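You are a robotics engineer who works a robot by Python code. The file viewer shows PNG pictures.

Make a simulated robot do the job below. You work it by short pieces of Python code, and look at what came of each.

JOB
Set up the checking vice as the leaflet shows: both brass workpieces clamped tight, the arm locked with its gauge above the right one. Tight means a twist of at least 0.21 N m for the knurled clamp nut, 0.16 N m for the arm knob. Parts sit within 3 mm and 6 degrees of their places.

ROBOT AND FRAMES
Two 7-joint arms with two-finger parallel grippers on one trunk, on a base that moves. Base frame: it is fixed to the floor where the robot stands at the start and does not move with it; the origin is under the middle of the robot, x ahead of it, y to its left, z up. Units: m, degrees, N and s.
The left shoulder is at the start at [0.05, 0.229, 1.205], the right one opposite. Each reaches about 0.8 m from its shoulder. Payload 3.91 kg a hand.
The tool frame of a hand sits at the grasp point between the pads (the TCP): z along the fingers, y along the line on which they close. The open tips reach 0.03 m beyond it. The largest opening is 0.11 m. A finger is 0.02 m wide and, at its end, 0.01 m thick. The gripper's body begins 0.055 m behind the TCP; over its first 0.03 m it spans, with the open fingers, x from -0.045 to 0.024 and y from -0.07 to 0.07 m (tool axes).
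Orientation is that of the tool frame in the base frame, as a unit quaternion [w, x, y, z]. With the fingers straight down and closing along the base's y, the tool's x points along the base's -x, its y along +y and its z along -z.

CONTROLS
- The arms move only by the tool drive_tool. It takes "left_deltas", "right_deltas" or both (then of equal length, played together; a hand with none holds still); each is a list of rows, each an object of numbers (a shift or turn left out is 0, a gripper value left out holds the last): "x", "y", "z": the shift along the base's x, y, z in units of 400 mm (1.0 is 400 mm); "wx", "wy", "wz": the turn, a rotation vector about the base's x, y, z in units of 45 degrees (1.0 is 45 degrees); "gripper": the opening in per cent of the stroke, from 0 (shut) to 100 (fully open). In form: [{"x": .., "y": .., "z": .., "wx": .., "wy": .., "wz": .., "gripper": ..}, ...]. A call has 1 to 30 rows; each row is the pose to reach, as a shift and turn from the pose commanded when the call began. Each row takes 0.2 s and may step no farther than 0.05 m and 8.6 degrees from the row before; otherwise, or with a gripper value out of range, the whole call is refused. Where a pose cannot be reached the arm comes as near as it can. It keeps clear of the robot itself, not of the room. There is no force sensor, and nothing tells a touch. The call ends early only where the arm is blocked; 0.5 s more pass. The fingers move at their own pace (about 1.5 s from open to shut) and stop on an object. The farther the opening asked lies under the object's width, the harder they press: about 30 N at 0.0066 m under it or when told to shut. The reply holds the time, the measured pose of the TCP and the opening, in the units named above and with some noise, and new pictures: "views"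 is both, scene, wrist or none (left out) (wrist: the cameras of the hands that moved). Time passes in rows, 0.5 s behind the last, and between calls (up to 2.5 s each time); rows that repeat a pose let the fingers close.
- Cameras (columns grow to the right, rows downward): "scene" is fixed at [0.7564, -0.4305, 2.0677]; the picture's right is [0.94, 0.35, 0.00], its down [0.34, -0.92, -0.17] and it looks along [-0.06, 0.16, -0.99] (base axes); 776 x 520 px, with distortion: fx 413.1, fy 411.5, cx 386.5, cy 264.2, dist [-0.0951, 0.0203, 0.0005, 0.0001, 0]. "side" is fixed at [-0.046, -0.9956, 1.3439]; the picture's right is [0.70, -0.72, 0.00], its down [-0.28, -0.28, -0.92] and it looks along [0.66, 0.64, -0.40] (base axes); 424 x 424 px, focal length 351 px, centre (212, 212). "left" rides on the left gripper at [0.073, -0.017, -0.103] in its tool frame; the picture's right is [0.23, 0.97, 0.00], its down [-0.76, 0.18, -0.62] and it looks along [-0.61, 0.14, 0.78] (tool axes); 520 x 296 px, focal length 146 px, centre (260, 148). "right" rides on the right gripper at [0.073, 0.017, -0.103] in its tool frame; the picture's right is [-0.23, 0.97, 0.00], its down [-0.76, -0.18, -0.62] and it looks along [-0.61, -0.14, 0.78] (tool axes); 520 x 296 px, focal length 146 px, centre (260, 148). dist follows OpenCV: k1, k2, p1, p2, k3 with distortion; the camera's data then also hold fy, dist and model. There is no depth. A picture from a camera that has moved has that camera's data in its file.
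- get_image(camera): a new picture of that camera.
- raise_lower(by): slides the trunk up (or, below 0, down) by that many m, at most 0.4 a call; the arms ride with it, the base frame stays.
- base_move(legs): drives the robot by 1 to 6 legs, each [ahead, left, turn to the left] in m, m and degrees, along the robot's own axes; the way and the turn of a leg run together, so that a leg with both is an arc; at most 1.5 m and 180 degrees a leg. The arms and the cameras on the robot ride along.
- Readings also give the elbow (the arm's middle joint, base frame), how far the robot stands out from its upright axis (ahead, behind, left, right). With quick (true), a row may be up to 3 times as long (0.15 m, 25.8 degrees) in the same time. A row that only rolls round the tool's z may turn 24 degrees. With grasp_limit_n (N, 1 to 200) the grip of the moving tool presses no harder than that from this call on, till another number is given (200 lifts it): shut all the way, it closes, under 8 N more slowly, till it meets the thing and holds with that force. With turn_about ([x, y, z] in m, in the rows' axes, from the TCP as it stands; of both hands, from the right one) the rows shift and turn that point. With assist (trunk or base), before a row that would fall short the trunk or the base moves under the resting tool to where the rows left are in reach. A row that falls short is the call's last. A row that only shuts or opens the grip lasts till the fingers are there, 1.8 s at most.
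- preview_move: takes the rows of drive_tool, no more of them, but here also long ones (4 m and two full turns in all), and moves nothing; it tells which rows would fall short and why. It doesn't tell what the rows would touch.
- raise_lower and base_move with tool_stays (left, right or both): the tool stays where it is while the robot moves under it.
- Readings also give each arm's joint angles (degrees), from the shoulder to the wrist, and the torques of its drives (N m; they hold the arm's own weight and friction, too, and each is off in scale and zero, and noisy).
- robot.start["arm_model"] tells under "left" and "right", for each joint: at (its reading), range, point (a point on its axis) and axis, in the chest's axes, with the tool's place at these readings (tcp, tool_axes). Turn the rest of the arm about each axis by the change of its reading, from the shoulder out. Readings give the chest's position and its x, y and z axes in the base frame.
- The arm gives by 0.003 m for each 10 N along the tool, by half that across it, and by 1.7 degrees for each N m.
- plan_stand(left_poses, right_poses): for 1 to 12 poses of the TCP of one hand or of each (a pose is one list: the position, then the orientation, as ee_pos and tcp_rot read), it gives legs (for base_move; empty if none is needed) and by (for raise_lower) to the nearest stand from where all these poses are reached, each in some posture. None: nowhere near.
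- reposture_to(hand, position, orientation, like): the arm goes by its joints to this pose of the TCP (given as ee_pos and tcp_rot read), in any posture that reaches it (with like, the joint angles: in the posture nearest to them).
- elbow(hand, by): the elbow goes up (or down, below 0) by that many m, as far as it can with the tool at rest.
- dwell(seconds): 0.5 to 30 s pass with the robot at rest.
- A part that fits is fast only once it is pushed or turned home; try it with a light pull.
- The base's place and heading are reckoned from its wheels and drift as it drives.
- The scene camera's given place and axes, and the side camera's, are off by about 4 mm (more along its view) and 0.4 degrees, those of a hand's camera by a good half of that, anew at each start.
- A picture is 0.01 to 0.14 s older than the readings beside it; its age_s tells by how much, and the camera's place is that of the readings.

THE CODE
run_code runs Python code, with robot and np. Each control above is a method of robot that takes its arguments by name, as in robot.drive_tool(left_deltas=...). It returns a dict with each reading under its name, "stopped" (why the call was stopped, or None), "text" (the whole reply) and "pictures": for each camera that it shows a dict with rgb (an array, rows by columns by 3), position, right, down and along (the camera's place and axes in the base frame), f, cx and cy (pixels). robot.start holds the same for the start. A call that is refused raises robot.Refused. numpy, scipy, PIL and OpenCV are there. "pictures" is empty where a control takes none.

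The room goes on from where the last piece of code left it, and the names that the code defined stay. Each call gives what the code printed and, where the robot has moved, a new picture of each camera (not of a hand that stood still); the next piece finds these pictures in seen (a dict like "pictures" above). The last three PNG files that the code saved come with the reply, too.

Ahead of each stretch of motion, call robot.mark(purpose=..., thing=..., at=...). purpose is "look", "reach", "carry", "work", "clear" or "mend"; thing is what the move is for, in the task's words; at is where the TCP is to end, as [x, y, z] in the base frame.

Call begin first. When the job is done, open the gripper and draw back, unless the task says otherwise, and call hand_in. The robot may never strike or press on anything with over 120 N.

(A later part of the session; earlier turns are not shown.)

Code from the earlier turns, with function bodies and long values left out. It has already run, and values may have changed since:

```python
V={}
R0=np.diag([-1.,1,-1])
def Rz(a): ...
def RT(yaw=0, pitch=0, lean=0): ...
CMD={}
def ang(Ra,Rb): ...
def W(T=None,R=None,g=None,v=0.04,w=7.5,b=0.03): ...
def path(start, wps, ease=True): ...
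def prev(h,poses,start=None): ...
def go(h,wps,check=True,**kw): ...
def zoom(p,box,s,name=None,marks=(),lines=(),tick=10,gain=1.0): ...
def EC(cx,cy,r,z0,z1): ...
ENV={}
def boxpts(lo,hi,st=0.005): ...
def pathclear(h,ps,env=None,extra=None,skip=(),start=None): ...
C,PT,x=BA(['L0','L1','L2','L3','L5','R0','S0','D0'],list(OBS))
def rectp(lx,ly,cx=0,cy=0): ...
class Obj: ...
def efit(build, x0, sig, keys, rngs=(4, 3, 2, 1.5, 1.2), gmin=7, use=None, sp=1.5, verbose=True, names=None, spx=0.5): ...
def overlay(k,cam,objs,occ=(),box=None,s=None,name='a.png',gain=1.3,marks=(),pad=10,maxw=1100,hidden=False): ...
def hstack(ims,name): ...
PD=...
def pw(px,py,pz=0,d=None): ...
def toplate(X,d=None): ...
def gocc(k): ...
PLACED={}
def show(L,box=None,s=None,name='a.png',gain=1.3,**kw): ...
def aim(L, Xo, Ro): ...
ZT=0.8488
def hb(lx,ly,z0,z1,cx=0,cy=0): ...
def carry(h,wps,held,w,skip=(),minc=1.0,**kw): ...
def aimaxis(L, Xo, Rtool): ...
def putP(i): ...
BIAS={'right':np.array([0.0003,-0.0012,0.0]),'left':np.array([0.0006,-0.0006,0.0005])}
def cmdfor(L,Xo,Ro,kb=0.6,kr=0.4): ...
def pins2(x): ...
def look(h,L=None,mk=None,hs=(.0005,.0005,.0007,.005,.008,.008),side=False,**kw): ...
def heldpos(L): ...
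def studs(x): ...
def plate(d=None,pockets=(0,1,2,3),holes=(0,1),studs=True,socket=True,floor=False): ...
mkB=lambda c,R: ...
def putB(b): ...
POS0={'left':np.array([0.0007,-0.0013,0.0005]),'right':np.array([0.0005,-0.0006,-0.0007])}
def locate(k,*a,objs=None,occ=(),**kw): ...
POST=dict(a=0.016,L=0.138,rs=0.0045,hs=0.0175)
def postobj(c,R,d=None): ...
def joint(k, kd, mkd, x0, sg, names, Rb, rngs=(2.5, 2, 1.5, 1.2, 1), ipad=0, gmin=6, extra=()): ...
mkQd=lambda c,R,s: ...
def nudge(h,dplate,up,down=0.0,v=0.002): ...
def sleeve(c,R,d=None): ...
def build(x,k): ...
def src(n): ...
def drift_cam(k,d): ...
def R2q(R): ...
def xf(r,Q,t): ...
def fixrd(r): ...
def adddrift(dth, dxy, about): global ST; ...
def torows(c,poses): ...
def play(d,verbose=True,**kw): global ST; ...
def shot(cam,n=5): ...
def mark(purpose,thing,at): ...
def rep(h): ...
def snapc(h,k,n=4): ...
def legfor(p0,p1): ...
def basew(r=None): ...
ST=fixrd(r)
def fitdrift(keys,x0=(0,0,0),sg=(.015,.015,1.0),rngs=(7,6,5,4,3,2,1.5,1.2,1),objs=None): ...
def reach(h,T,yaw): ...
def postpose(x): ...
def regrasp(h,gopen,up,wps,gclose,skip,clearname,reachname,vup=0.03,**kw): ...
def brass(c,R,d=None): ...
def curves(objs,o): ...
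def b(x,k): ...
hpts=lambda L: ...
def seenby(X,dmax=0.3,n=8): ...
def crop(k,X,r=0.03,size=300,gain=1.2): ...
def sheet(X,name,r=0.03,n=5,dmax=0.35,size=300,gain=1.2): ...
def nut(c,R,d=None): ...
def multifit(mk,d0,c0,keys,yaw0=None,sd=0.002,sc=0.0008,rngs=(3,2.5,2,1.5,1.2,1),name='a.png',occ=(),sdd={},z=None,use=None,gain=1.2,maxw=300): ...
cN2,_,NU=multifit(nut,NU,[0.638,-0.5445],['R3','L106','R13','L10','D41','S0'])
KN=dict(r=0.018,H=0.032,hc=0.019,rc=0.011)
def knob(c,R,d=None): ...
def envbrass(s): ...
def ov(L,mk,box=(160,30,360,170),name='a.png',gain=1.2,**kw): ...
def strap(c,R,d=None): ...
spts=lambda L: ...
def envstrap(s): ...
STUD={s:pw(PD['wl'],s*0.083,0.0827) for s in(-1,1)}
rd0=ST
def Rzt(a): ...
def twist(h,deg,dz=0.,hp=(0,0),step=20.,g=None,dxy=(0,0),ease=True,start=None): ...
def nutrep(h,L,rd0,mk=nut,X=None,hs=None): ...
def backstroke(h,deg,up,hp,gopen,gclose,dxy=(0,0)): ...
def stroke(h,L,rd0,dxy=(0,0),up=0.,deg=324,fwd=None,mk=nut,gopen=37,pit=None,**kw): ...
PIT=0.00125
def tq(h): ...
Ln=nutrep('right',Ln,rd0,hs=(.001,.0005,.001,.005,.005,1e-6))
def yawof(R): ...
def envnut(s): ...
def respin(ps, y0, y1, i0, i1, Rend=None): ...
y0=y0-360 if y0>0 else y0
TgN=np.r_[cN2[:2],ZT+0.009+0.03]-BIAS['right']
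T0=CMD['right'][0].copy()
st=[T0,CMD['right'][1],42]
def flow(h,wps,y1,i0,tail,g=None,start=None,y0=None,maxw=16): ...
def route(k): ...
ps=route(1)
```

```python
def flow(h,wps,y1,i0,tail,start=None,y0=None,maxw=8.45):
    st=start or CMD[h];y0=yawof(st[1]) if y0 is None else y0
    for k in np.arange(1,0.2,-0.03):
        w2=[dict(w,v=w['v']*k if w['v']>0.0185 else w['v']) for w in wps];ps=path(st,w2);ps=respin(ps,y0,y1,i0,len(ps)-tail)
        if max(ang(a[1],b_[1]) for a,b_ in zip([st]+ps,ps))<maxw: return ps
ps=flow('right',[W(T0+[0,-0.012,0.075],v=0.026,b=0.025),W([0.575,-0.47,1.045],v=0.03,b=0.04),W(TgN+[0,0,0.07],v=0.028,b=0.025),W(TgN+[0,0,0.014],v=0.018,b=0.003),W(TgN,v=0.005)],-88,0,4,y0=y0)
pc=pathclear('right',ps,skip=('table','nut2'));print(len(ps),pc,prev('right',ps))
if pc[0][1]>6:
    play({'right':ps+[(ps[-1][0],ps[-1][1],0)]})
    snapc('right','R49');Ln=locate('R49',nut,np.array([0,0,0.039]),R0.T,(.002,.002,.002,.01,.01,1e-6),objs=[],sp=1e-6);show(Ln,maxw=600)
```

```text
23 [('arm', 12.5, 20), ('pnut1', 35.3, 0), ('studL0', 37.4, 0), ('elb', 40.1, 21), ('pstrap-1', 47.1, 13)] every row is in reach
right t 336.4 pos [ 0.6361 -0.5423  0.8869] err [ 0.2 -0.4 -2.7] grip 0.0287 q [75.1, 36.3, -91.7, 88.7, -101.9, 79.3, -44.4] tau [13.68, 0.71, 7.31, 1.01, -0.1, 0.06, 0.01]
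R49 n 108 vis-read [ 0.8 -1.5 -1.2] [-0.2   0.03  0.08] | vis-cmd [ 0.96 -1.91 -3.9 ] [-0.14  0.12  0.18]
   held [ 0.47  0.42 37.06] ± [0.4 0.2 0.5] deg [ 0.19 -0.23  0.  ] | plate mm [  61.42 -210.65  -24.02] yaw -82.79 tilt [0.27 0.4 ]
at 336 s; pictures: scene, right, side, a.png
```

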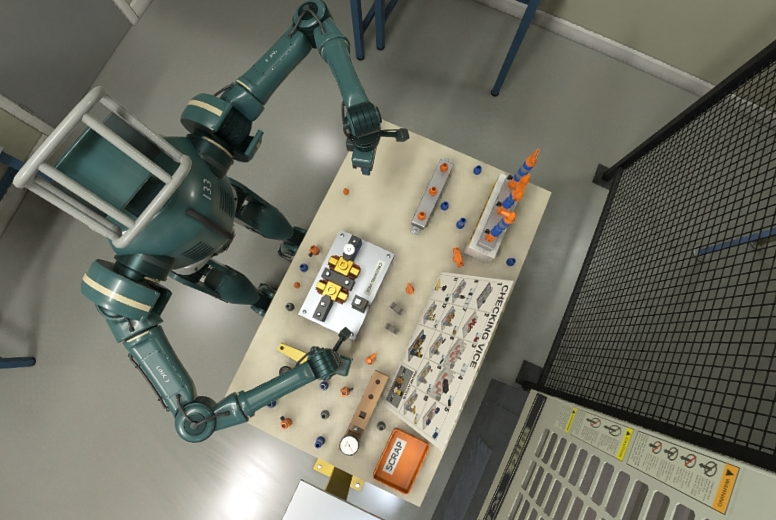

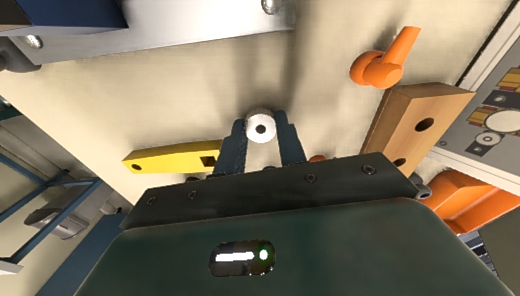

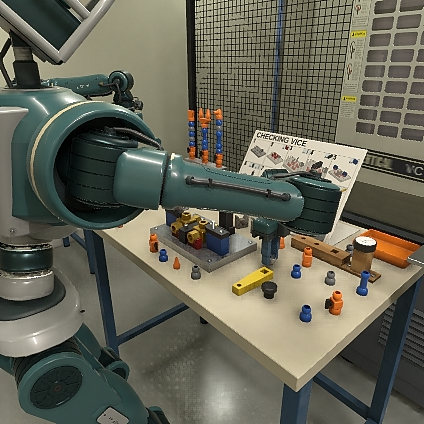

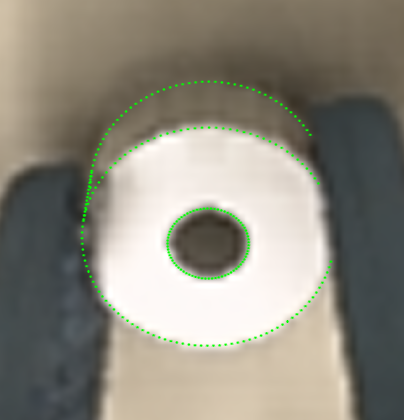

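```python
ENV.pop('nut2',None);Rn=RT(48);Tc=STUD[-1]+[0,0,0.0055]-Rn@Ln['hp']-BIAS['right'];T0=CMD['right'][0].copy()
ps=flow('right',[W(T0+[0,0,0.018],v=0.012,b=0.006),W(T0+[-0.015,0.02,0.115],v=0.03,b=0.045),W(Tc+[0.006,-0.012,0.02],v=0.03,b=0.018),W(Tc+[0,0,0.007],v=0.01,b=0.003),W(Tc,v=0.004)],48,1,2)
pc=pathclear('right',[(a,b_,27) for a,b_,_ in ps],extra=hb(0.031,0.031,0.017,0.037),skip=('table',),start=[T0,CMD['right'][1],27]);print(len(ps),pc,prev('right',ps))
if pc[0][1]>2:
    mark('carry','second knurled clamp nut',Tc-[0,0,0.021]);play({'right':ps})
    Ln=look('right',Ln,nut,hs=(.001,.001,.001,.005,.005,1e-6));ov(Ln,nut,box=(190,50,330,170))
```

```text
22 [('studR0', 6.0, 21), ('arm', 20.2, 0), ('studR1', 24.7, 21), ('pboss-1', 27.5, 21), ('pstrap-1', 29.3, 21)] every row is in reach
right t 341.1 pos [ 0.5617 -0.4074  0.9992] err [-0.4 -0.5 -0.5] grip 0.0292 q [86.2, 24.3, -89.3, 105.7, -93.3, 90.2, -152.5] tau [13.48, -0.13, 7.64, 0.25, -0.15, 0.05, 0.02]
R147 n 378 vis-read [ 0.89 -1.94 -2.16] [-0.18  0.02 -0.01] | vis-cmd [ 0.52 -2.48 -2.68] [-0.18  0.35 -0.1 ]
   held [ 0.09  0.17 37.69] ± [0.3 0.1 0.5] deg [-0.04  0.12  0.  ] | plate mm [-25.1  -83.73  86.69] yaw 52.93 tilt [0.14 0.21]
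at 341 s; pictures: scene, right, side, a.png
```

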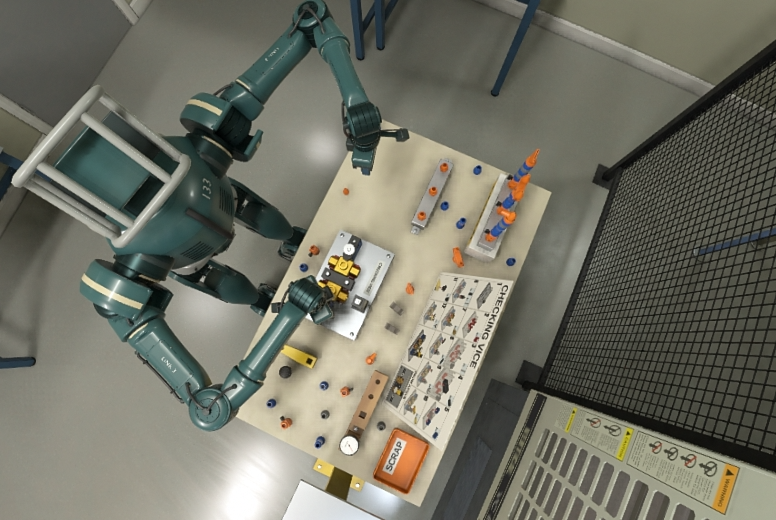

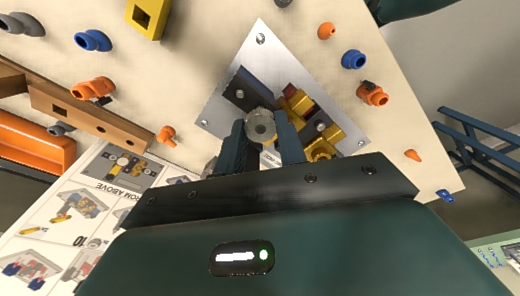

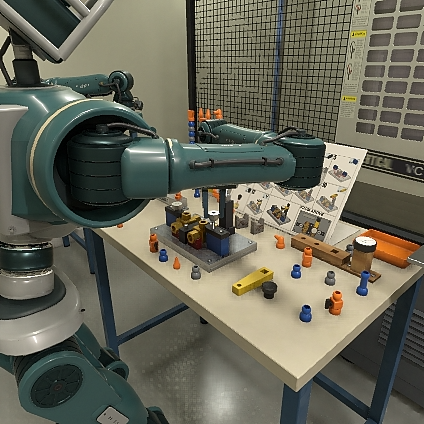

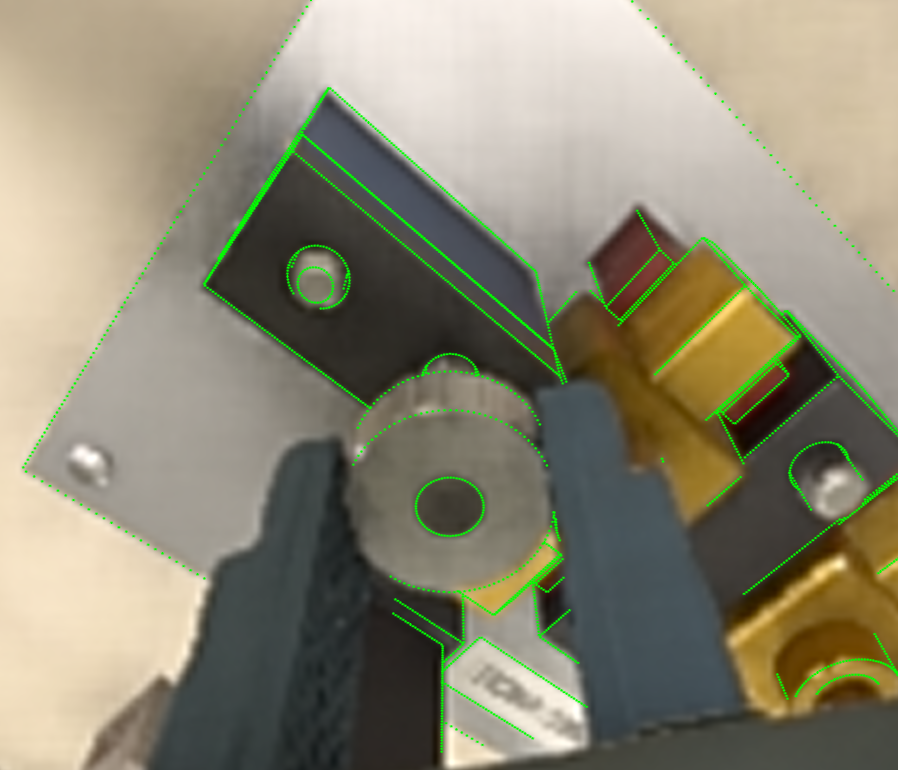

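```python
rd0=ST;Ro=aimaxis(Ln,STUD[-1],Ln['R']);Tc,Rc=cmdfor(Ln,STUD[-1],Ro,kb=0.8,kr=0.8)
go('right',[W([Tc[0],Tc[1],Tc[2]+0.0025],Rc,v=0.002,w=2,b=0),W(Tc-[0,0,0.005],v=0.0025)],check=False)
Ln=nutrep('right',Ln,rd0);e=toplate(heldpos(Ln))
if e[2]<0.0792:
    go('right',[W(CMD['right'][0]-[0,0,e[2]-0.0673+0.0018],v=0.003)],check=False);Ln=nutrep('right',Ln,rd0);e=toplate(heldpos(Ln))
    if 0.0655<e[2]<0.0688:
        mark('work','second knurled clamp nut',CMD['right'][0]-[0,0,0.005])
        d=164-ST['right_joint angles'][6];play({'right':twist('right',d,d/360*PIT,Ln['hp']*[1,0,0],step=22)})
        Ln=nutrep('right',Ln,rd0)
ov(Ln,nut,box=(190,50,330,170));
```

```text
right t 342.4 pos [ 0.5616 -0.4076  0.9901] err [-0.8 -1.2 -0.5] grip 0.0292 q [85.4, 24.4, -90.0, 105.8, -94.7, 89.1, -152.4] tau [13.07, -1.02, 7.12, 0.24, -0.14, 0.1, -0.03]
R148 at [-24.32 -83.34  77.56] held [ 0.09  0.18 37.79] F [0.1 0.  1.3] vis-cmd [ 0.8 -2.7 -2.5] rot err [-0.02  0.05  0.1 ] j7 -152.4 tau7 -0.03
right t 343.7 pos [ 0.5622 -0.407   0.9801] err [-0.1 -0.5  1.6] grip 0.0292 q [84.4, 24.2, -90.8, 105.5, -95.7, 88.3, -152.5] tau [12.12, -0.02, 6.62, 0.33, -0.5, -0.16, -0.04]
R149 at [-25.01 -82.98  67.82] held [ 0.2   0.24 37.74] F [-1.6 -0.5  4.5] vis-cmd [ 0.3 -2.2 -0.3] rot err [0.03 0.07 0.06] j7 -152.5 tau7 -0.04
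right t 347.4 pos [ 0.5609 -0.4068  0.9783] err [-1.2 -0.4  0.9] grip 0.0292 q [72.0, 22.8, -77.0, 105.3, -104.6, 99.9, 161.6] tau [11.22, 1.21, 6.22, 0.68, -0.66, 0.23, 0.02]
R150 at [-24.83 -82.9   66.31] held [ 0.23  0.28 37.63] F [-1.7  1.3  5.6] vis-cmd [ 0.6 -1.7 -0.8] rot err [-0.15  0.38 -0.2 ] j7 161.6 tau7 0.02
at 347 s; pictures: scene, right, side, a.png
```

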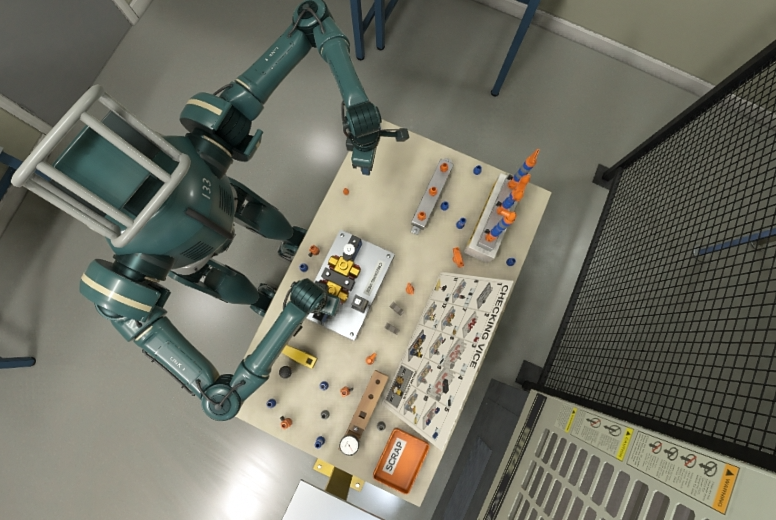

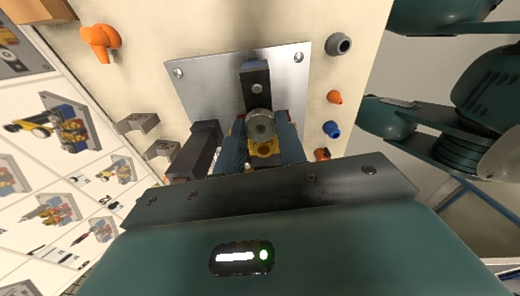

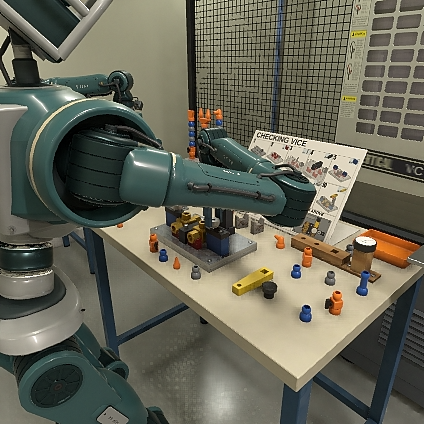

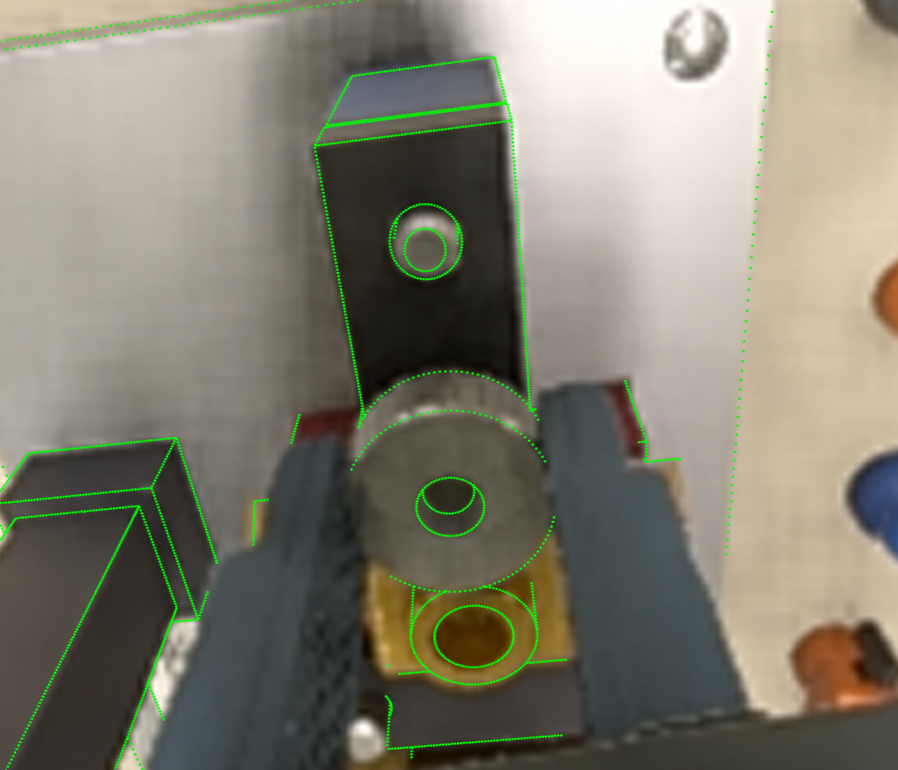

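```python
Ln=stroke('right',Ln,rd0,dxy=(-0.0003,0.0002),up=0.0022,deg=315)
for i in range(2):
    if ST['stopped'] or abs(ST['right_joint torques'][6])>0.15 or toplate(heldpos(Ln))[2]<0.0627: break
    Ln=stroke('right',Ln,rd0,deg=315)
ov(Ln,nut,box=(190,50,330,170));
```

```text
t 355.3 grip 0.029 [13.39, -0.12, 7.52, 0.21, -0.73, 0.25, 0.01]
R151 at [-24.81 -83.02  65.37] held [ 0.55  0.28 38.04] F [-2.   1.3  0.8] vis-cmd [ 0.9 -1.9 -2.4] rot err [-0.15  0.17  0.02] j7 162.1 tau7 0.01
t 363.5 grip 0.0288 [13.01, -1.01, 7.62, 0.91, -0.22, 0.18, 0.01]
R152 at [-24.84 -83.41  64.43] held [ 0.94  0.29 38.49] F [ 0.1  0.3 -0.2] vis-cmd [ 0.9 -1.8 -1.8] rot err [-0.17  0.29  0.19] j7 162.2 tau7 0.01
t 372.0 grip 0.0288 [14.56, -0.42, 8.39, 1.94, 0.26, 0.5, -0.06]
R153 at [-24.7  -83.13  62.7 ] held [ 0.58  0.17 38.  ] F [ 2.5  1.2 -5.1] vis-cmd [ 0.9 -1.8 -3. ] rot err [-0.18  0.39 -0.13] j7 162.1 tau7 -0.06
at 372 s; pictures: scene, right, side, a.png
```

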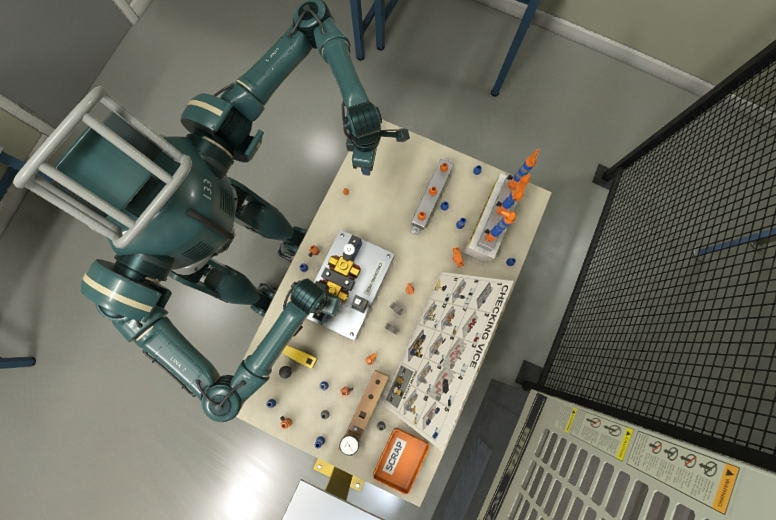

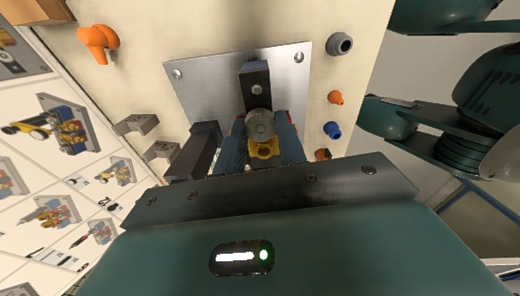

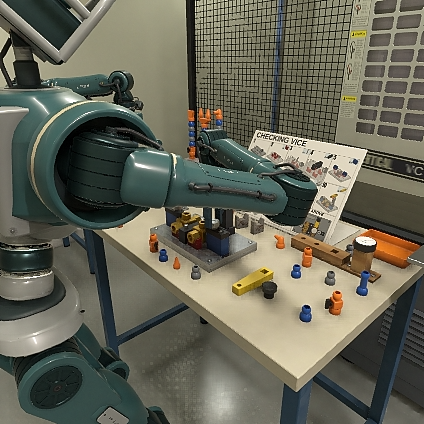

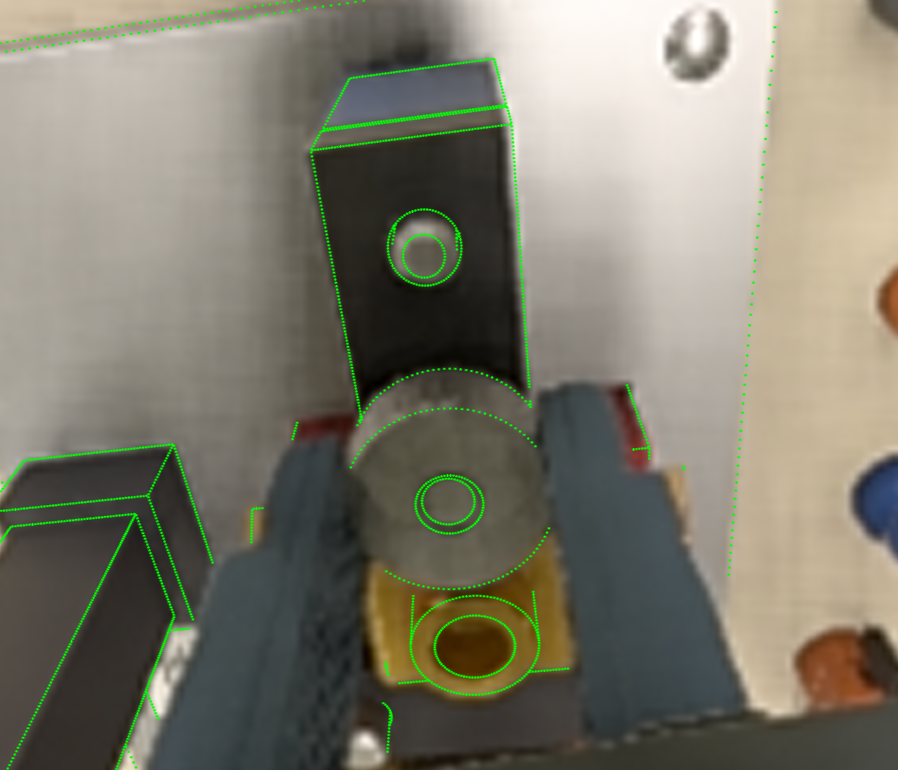

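```python
Ln=stroke('right',Ln,rd0,deg=315,fwd=225,up=-0.0004);t7=tq('right')
while t7<0.12 and ST['right_grip_width']<0.0296 and ST['right_joint angles'][6]<140:
    play({'right':twist('right',30,30/360*PIT,(0,0),step=10,ease=False)},verbose=False);t7=tq('right')
Ln=nutrep('right',Ln,rd0)
```

```text
t 379.4 grip 0.0312 [12.89, -1.32, 8.0, 1.61, 0.03, -0.32, 0.32]
R154 at [-23.41 -82.91  62.57] held [-0.78  0.03 39.53] F [ 0.6 -1.9 -0.3] vis-cmd [ 2.7 -2.3 -0.4] rot err [-0.17  0.16 -0.5 ] j7 72.6 tau7 0.32
t 379.4 j7 72.6 tau7 0.32 lag -0.44 grip 0.0312 tau [12.89, -1.32, 8.0, 1.61, 0.03, -0.32]
R155 at [-23.62 -82.93  62.14] held [-0.98  0.02 39.96] F [ 0.6 -1.9 -0.3] vis-cmd [ 2.6 -2.3 -0.4] rot err [-0.17  0.16 -0.5 ] j7 72.6 tau7 0.32
at 379 s; pictures: scene, right, side
```

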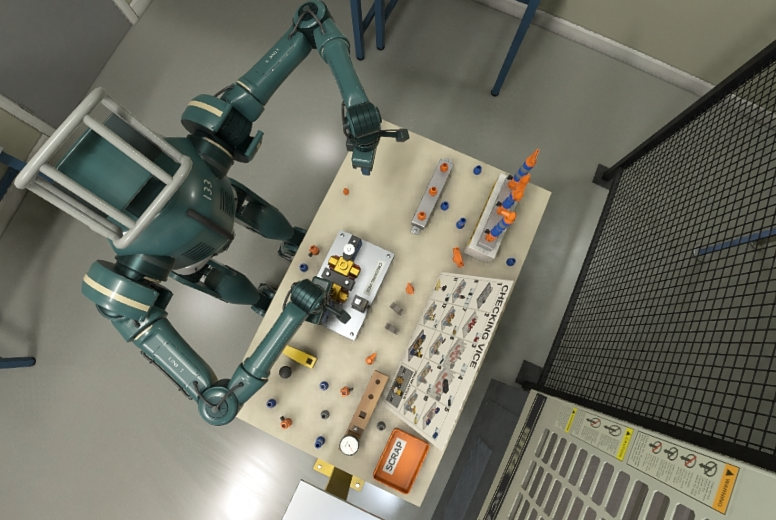

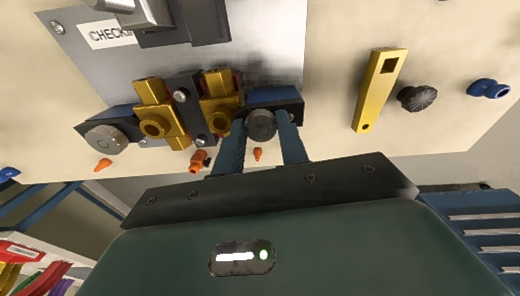

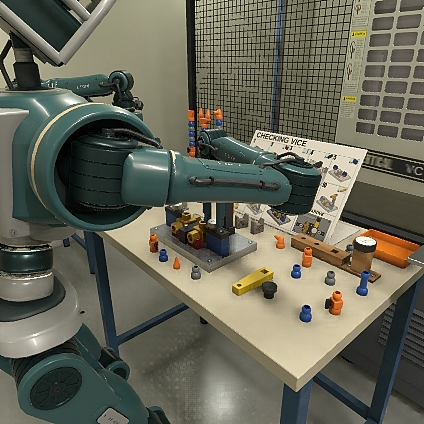

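```python
play({'right':twist('right',35,0,(0,0),step=12,ease=False)},verbose=False);tq('right')
Ln=nutrep('right',Ln,rd0,hs=(.001,.0005,.001,.005,.005,1e-6))
ov(Ln,nut,box=(190,70,330,170),gain=1.6)
k='R155'
def b(x,kk): return C[kk],[nut(pw(PD['wl'],0.083,x[0]),0),nut(pw(PD['wl'],-0.083,x[1]),0)],gocc(kk)
for k in ('R155',Ln['k']): x=efit(b,[0.0614,0.0617],[.002,.002],[k],rngs=(2,1.5,1,1),names=['zl','zr'],sp=1)
zoom(V['R155'],(60,60,330,180),5,'b.png',gain=1.6);
```

```text
t 380.3 j7 107.2 tau7 0.41 lag -0.68 grip 0.0302 tau [12.32, -0.75, 6.82, 0.81, -0.21, 0.08]
R156 at [-24.25 -83.13  61.64] held [-0.06  0.09 40.04] F [0.  0.  2.4] vis-cmd [ 1.  -2.5 -0.8] rot err [-0.07  0.35 -0.69] j7 107.2 tau7 0.41
fit {'R155': (342, 0.27)}
  zl 0.061481±6.8e-05, zr 0.060898±0.00014
fit {'R156': (158, 0.32)}
  zl 0.061384±0.0003, zr 0.06162±0.00015
at 380 s; pictures: scene, right, side, a.png, b.png
```

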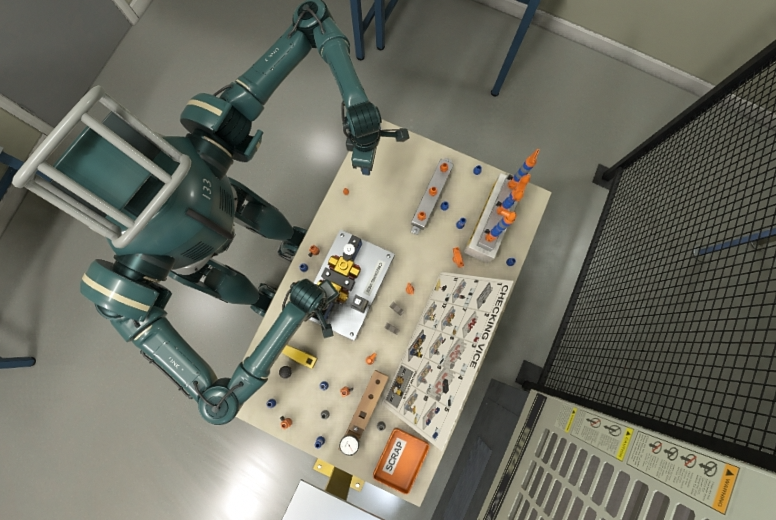

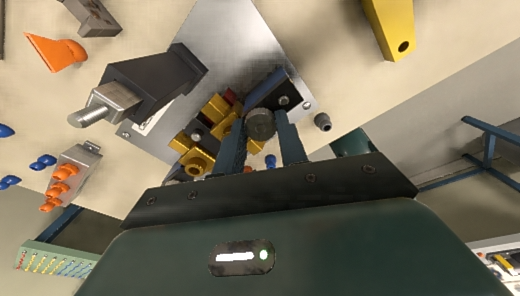

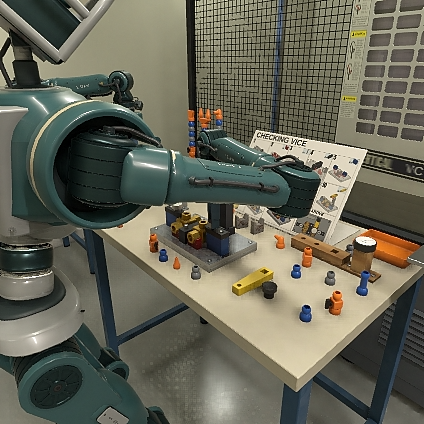

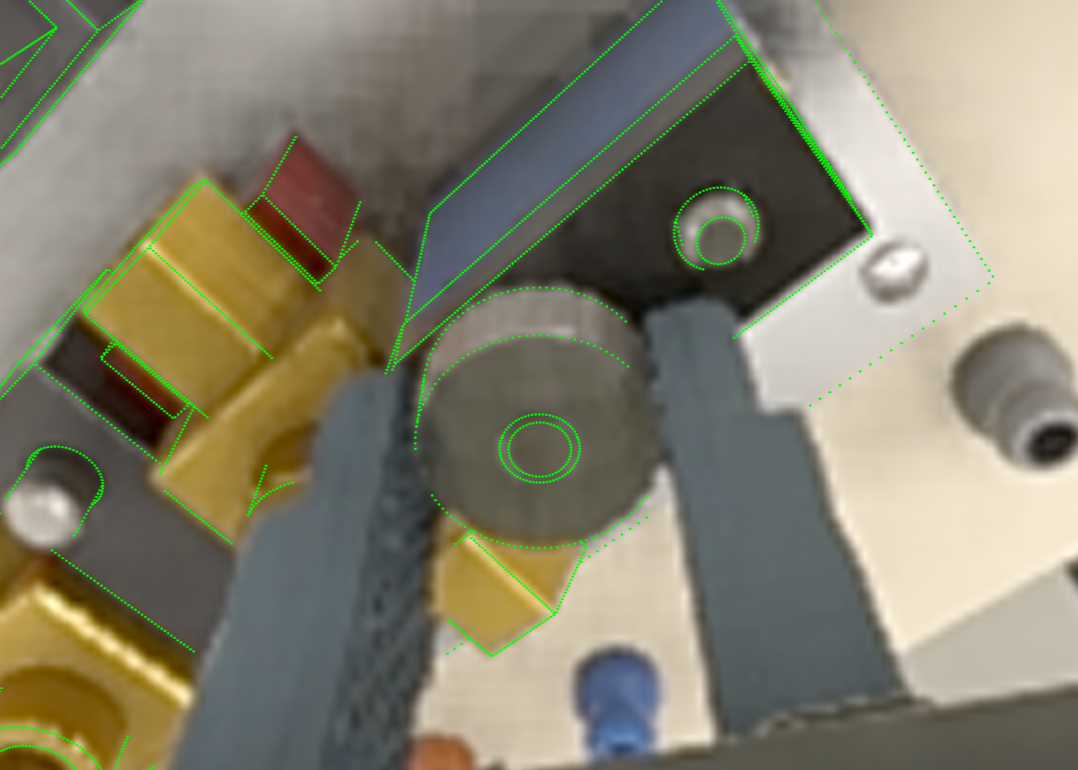

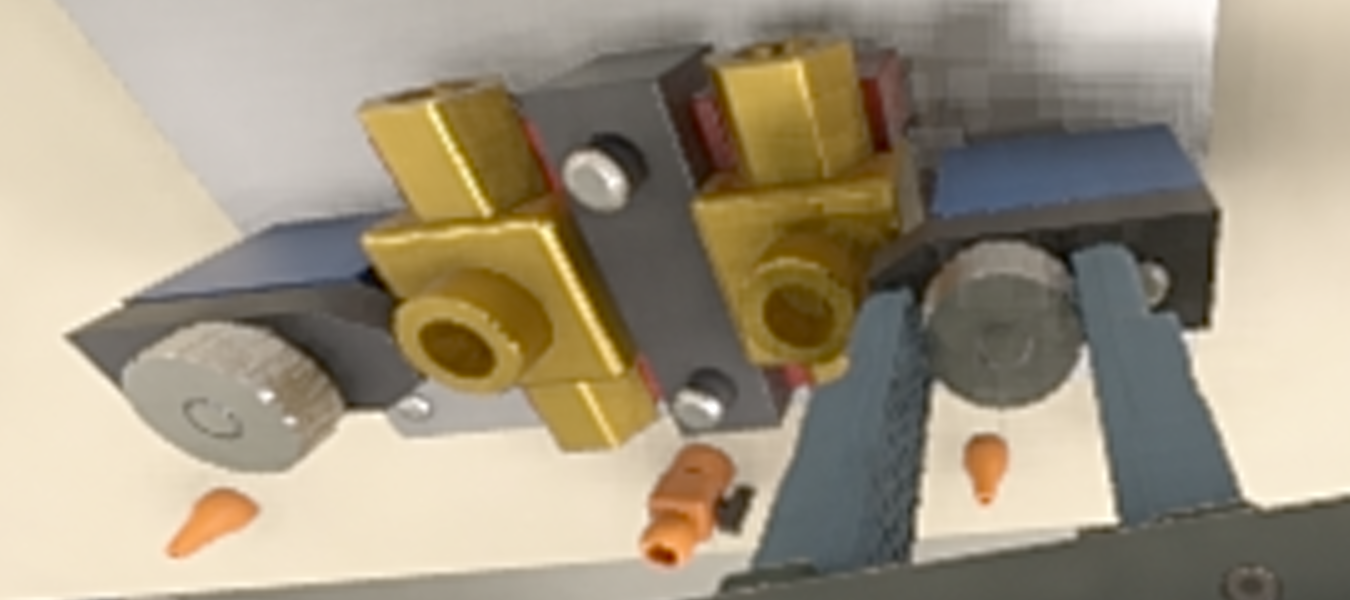

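```python
sheet([0.53,-0.571,0.866],'a.png',r=0.075,n=4,size=390,dmax=0.3)
print(seenby([0.53,-0.571,0.866],0.3,12),seenby([0.5195,-0.625,0.87],0.35,12))
sheet([0.7595,-0.7343,0.92],'b.png',r=0.06,n=4,size=390,dmax=0.5)
sheet([0.5195,-0.625,0.868],'c.png',r=0.03,n=5,size=300,dmax=0.3,gain=1.8)
```

```text
[(0.118, 'R5'), (0.135, 'R4'), (0.162, 'R8'), (0.17, 'R49')]
[(0.118, 'R5'), (0.135, 'R4'), (0.162, 'R8'), (0.17, 'R49'), (0.174, 'R7'), (0.179, 'R3'), (0.211, 'L106'), (0.211, 'R154'), (0.211, 'R155'), (0.257, 'L105')] [(0.166, 'R7'), (0.208, 'R154'), (0.208, 'R155'), (0.22, 'L106'), (0.232, 'R13'), (0.236, 'R18'), (0.259, 'R10'), (0.266, 'L105'), (0.28, 'L104'), (0.288, 'L103')]
[(0.228, 'L118'), (0.281, 'R17'), (0.283, 'R17b'), (0.374, 'R117')]
[(0.221, 'L106')]
at 380 s; pictures: a.png, b.png, c.png
```

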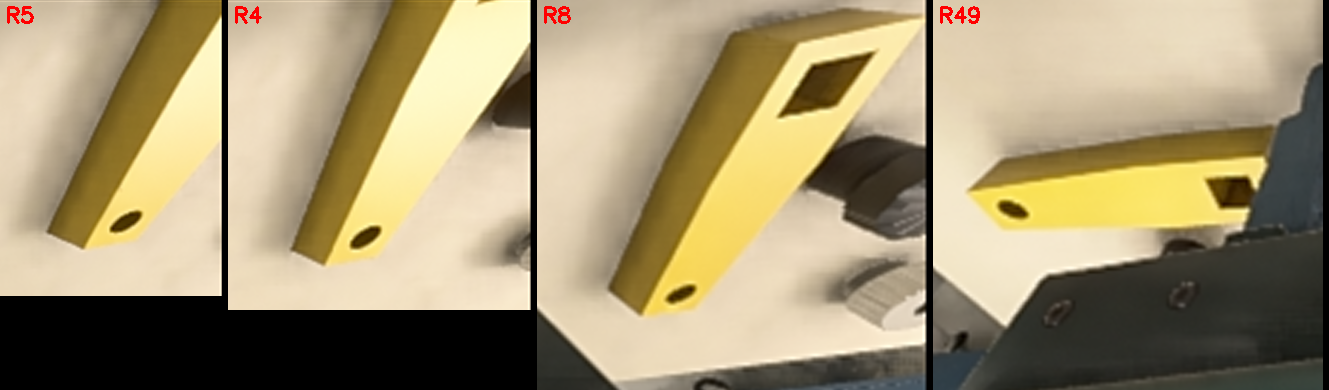

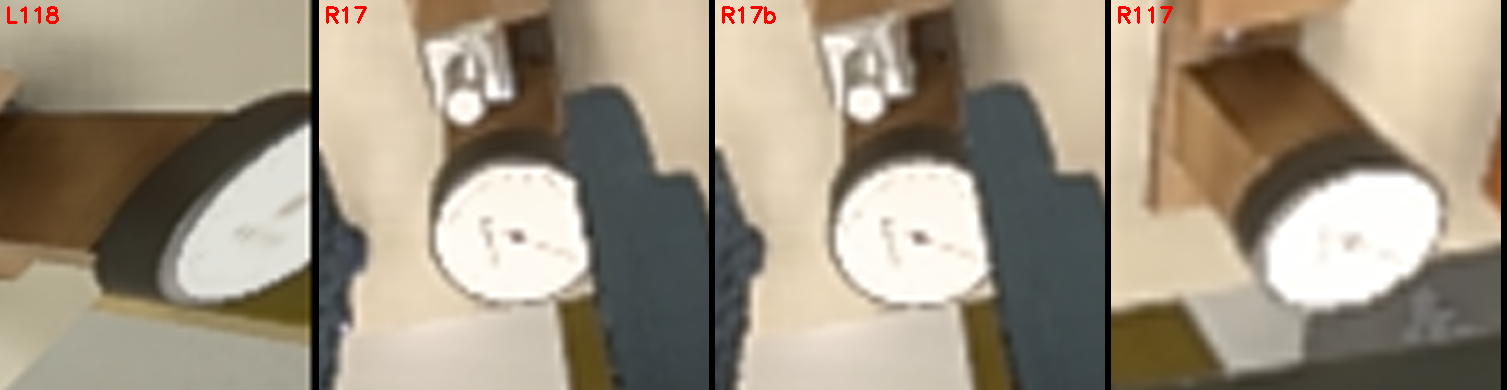

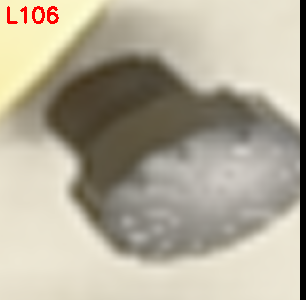

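```python
AR=dict(t=0.018,s=0.04,e=0.099,w=0.033,wt=0.022,H=0.020,p=0.088,r=0.0043,q=0.017)
def yarm(c,R,d=None):
    d=d or AR;o=Obj(c,R);w,wt=d['w']/2,d['wt']/2;P=np.array([[-d['t'],-w],[d['s'],-w],[d['e'],-wt],[d['e'],wt],[d['s'],w],[-d['t'],w]])
    o.prism(P,0,d['H'],e='tb')
    for i in(0,2,3,5): o.line(np.r_[P[i],0],np.r_[P[i],d['H']],'v')
    o.bore(d['p'],0,d['r'],0,d['H']);o.cut(rectp(d['q'],d['q']),0,d['H']);return o
cY,yY,AR=multifit(yarm,AR,[0.5715,-0.574],['R8','R49','R155','L106','S0'],yaw0=176.4,rngs=(4,3,2.5,2,1.5,1.2,1,1),name='a.png',maxw=330,sdd={'s':0.008})
cK,_,KN=multifit(knob,KN,[0.5195,-0.625],['R7','R155','L106','R13','D41','S0'],name='b.png',occ=[yarm(cY,yY)],gain=1.8,maxw=260)
```

```text
[  0.5714  -0.5754 174.9302] {'t': '0.0160±0.0001', 's': '0.0311±0.0009', 'e': '0.1001±0.0002', 'w': '0.0322±0.0001', 'wt': '0.0214±0.0002', 'H': '0.0193±0.0001', 'p': '0.0886±0.0002', 'r': '0.0050±0.0001', 'q': '0.0165±0.0001'} {'R8': 595, 'R49': 330, 'R155': 421, 'L106': 389, 'S0': 178}
[ 0.5192 -0.6262  0.    ] {'r': '0.0176±0.0001', 'H': '0.0286±0.0001', 'hc': '0.0187±0.0002', 'rc': '0.0116±0.0001'} {'R7': 167, 'R155': 149, 'L106': 151, 'R13': 151, 'D41': 100, 'S0': 59}
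at 380 s; pictures: a.png, b.png
```

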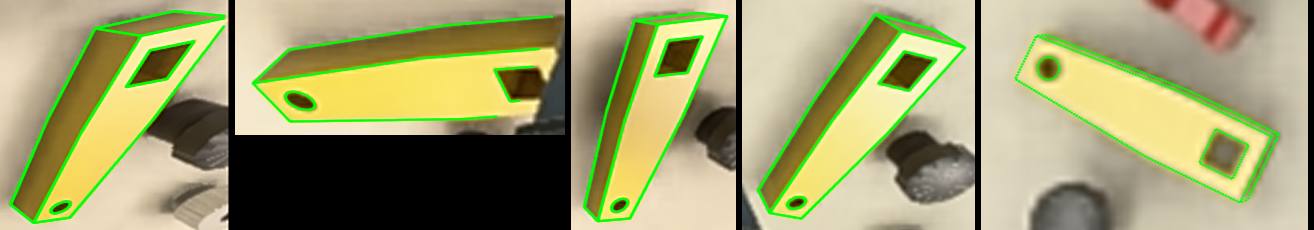

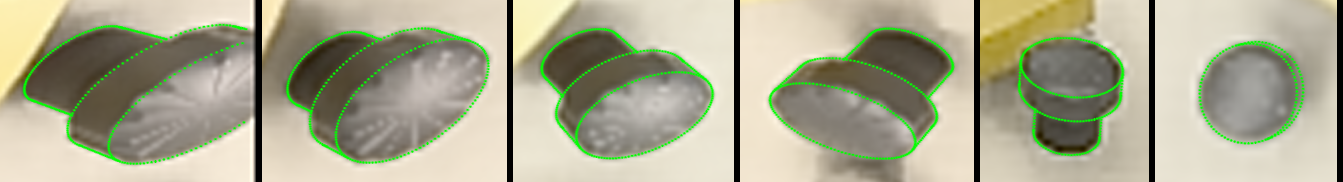

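```python
Rg=RT(yY-360);Tg=cY+Rz(yY)@[0.018,0,0.035]-BIAS['right']
ENV['knob']=EC(cK[0],cK[1],0.018,ZT,ZT+0.029)
r=regrasp('right',43,0.05,[W(Tg+[0,0.01,0.105],Rg,v=0.035,b=0.035),W(Tg+[0,0,0.018],v=0.02,b=0.004),W(Tg,v=0.005)],0,('arm',),'second knurled clamp nut','yellow arm')
envnut(-1)
snapc('right','R50')
Ly=locate('R50',yarm,Rg.T@(cY-Tg-BIAS['right']),Rg.T@Rz(yY),(.002,.002,.002,.01,.01,.02),objs=[],sp=1e-6);show(Ly,maxw=800);
```

```text
16 [('knob', 9.7, 15), ('studR1', 10.9, 0), ('pboss-1', 13.1, 0), ('pstrap-1', 15.9, 0), ('studR0', 17.2, 0)] every row is in reach
right t 386.5 pos [ 0.5516 -0.5734  0.8876] err [-0.6 -1.4  2. ] grip 0.0315 q [66.0, 50.9, -84.8, 109.8, -108.9, 82.2, 58.4] tau [9.79, 0.99, 6.29, 1.06, -0.23, -0.04, -0.07]
R50 n 226 vis-read [ 0.8 -1.5 -1.2] [-0.2   0.03  0.08] | vis-cmd [ 0.24 -2.9   0.8 ] [ 0.02 -0.24  0.31]
   held [18.76  0.32 36.89] ± [0.2 0.1 0.3] deg [ 0.03 -0.07  0.24] | plate mm [  -1.39 -249.7   -23.07] yaw -179.97 tilt [-0.17 -0.08]
at 387 s; pictures: scene, right, side, a.png
```

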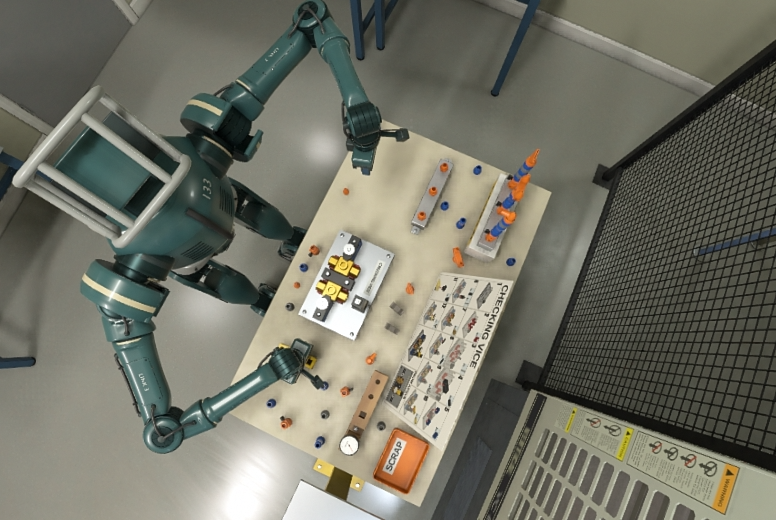

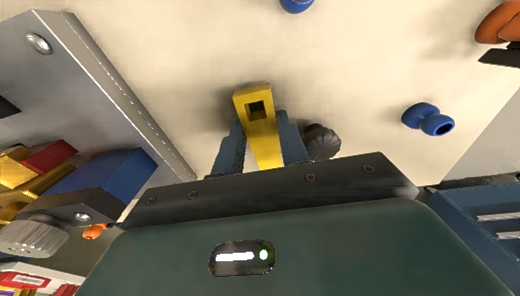

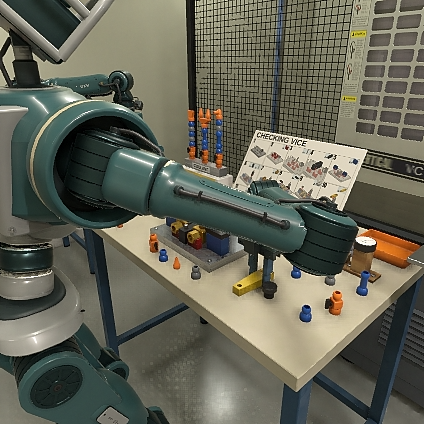

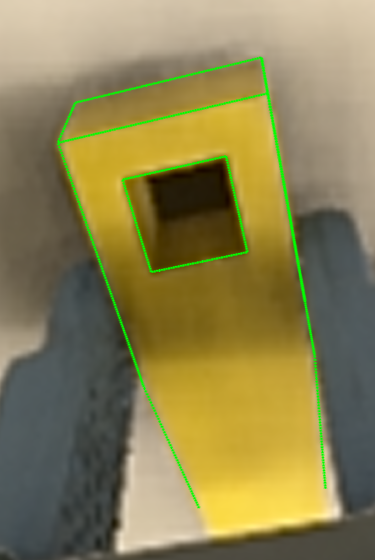

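```python
def b(x,k): return C[k],[postobj(*postpose(x))],gocc(k)+[PLACED['sleeve'],plate(pockets=[],holes=[])]
xp=efit(b,np.zeros(6),[.0003,.0003,.006,.006,.02,.001],['R156','R155','R133'],rngs=(2,1.5,1.2,1,1),names=['dx','dy','rx','ry','rz','dz'],sp=0.7)
o=postobj(*postpose(xp));print('top',toplate(o.w([0,0,POST['L']]))*1e3,'stub',toplate(o.w([0,0,POST['L']+POST['hs']]))*1e3)
hstack([overlay(k,*b(xp,k),name=None,maxw=500,gain=1.1) for k in ['R156','R155','R133'] if k in efit.D],'b.png')
ENV.pop('arm',None)
ypts=lambda L:boxpts((-.016,-.016,0),(.1,.016,.0193))@L['hR'].T+L['hp']
XY=pw(0.0635,-0.039,0.1066);RY=Rz(PD['yaw']+180)
Tc,Rc=aim(Ly,pw(0.0635,-0.039,0.1403+0.006),RY);Tc=Tc-BIAS['right'];T0=CMD['right'][0].copy()
mark('carry','yellow arm',Tc-[0,0,0.04])
r=carry('right',[W(T0+[0,0,0.018],v=0.012,b=0.006),W(T0+[0.015,0.025,0.17],v=0.036,b=0.06),W(Tc+[-0.006,-0.016,0.02],Rc,v=0.036,b=0.018),W(Tc+[0,0,0.007],v=0.012,b=0.003),W(Tc,v=0.004)],ypts(Ly),0.0315)
Ly=look('right',Ly,yarm,hs=(.0007,.0007,.0007,.01,.01,.01));ov(Ly,yarm,box=(190,30,330,170));
```

```text
fit {'R156': (262, 0.4), 'R155': (182, 0.36), 'R133': (211, 0.39)}
  dx -0.00035674±0.00017, dy 0.00016785±0.00022, rx 0.0011819±0.0019, ry 0.0071496±0.0015, rz -0.0051163±0.0033, dz -0.00047541±3.5e-05
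top [ 63.9635 -38.9699 124.7724] stub [ 64.0778 -38.9891 140.772 ]
16 [('pstub', 6.8, 15), ('knob', 17.6, 0), ('ppost', 23.8, 15), ('psleeve', 41.5, 15), ('cupR1', 47.8, 0)] every row is in reach
right t 390.0 pos [ 0.6346 -0.37    1.0558] err [ 0.3 -1.1 -1.8] grip 0.0315 q [89.1, 12.0, -81.6, 83.4, -91.9, 98.0, 70.0] tau [15.11, -0.8, 7.8, -0.21, -0.08, 0.19, -0.04]
R157 n 648 vis-read [ 1.48 -0.51 -1.  ] [-0.22  0.04 -0.11] | vis-cmd [ 1.73 -1.63 -2.83] [-0.21 -0.03 -0.13]
   held [19.    0.34 36.73] ± [0.2 0.2 0.3] deg [0.02 0.29 0.17] | plate mm [ 64.19 -38.99 145.45] yaw 179.70 tilt [-0.34  0.18]
at 390 s; pictures: scene, right, side, b.png, a.png
```

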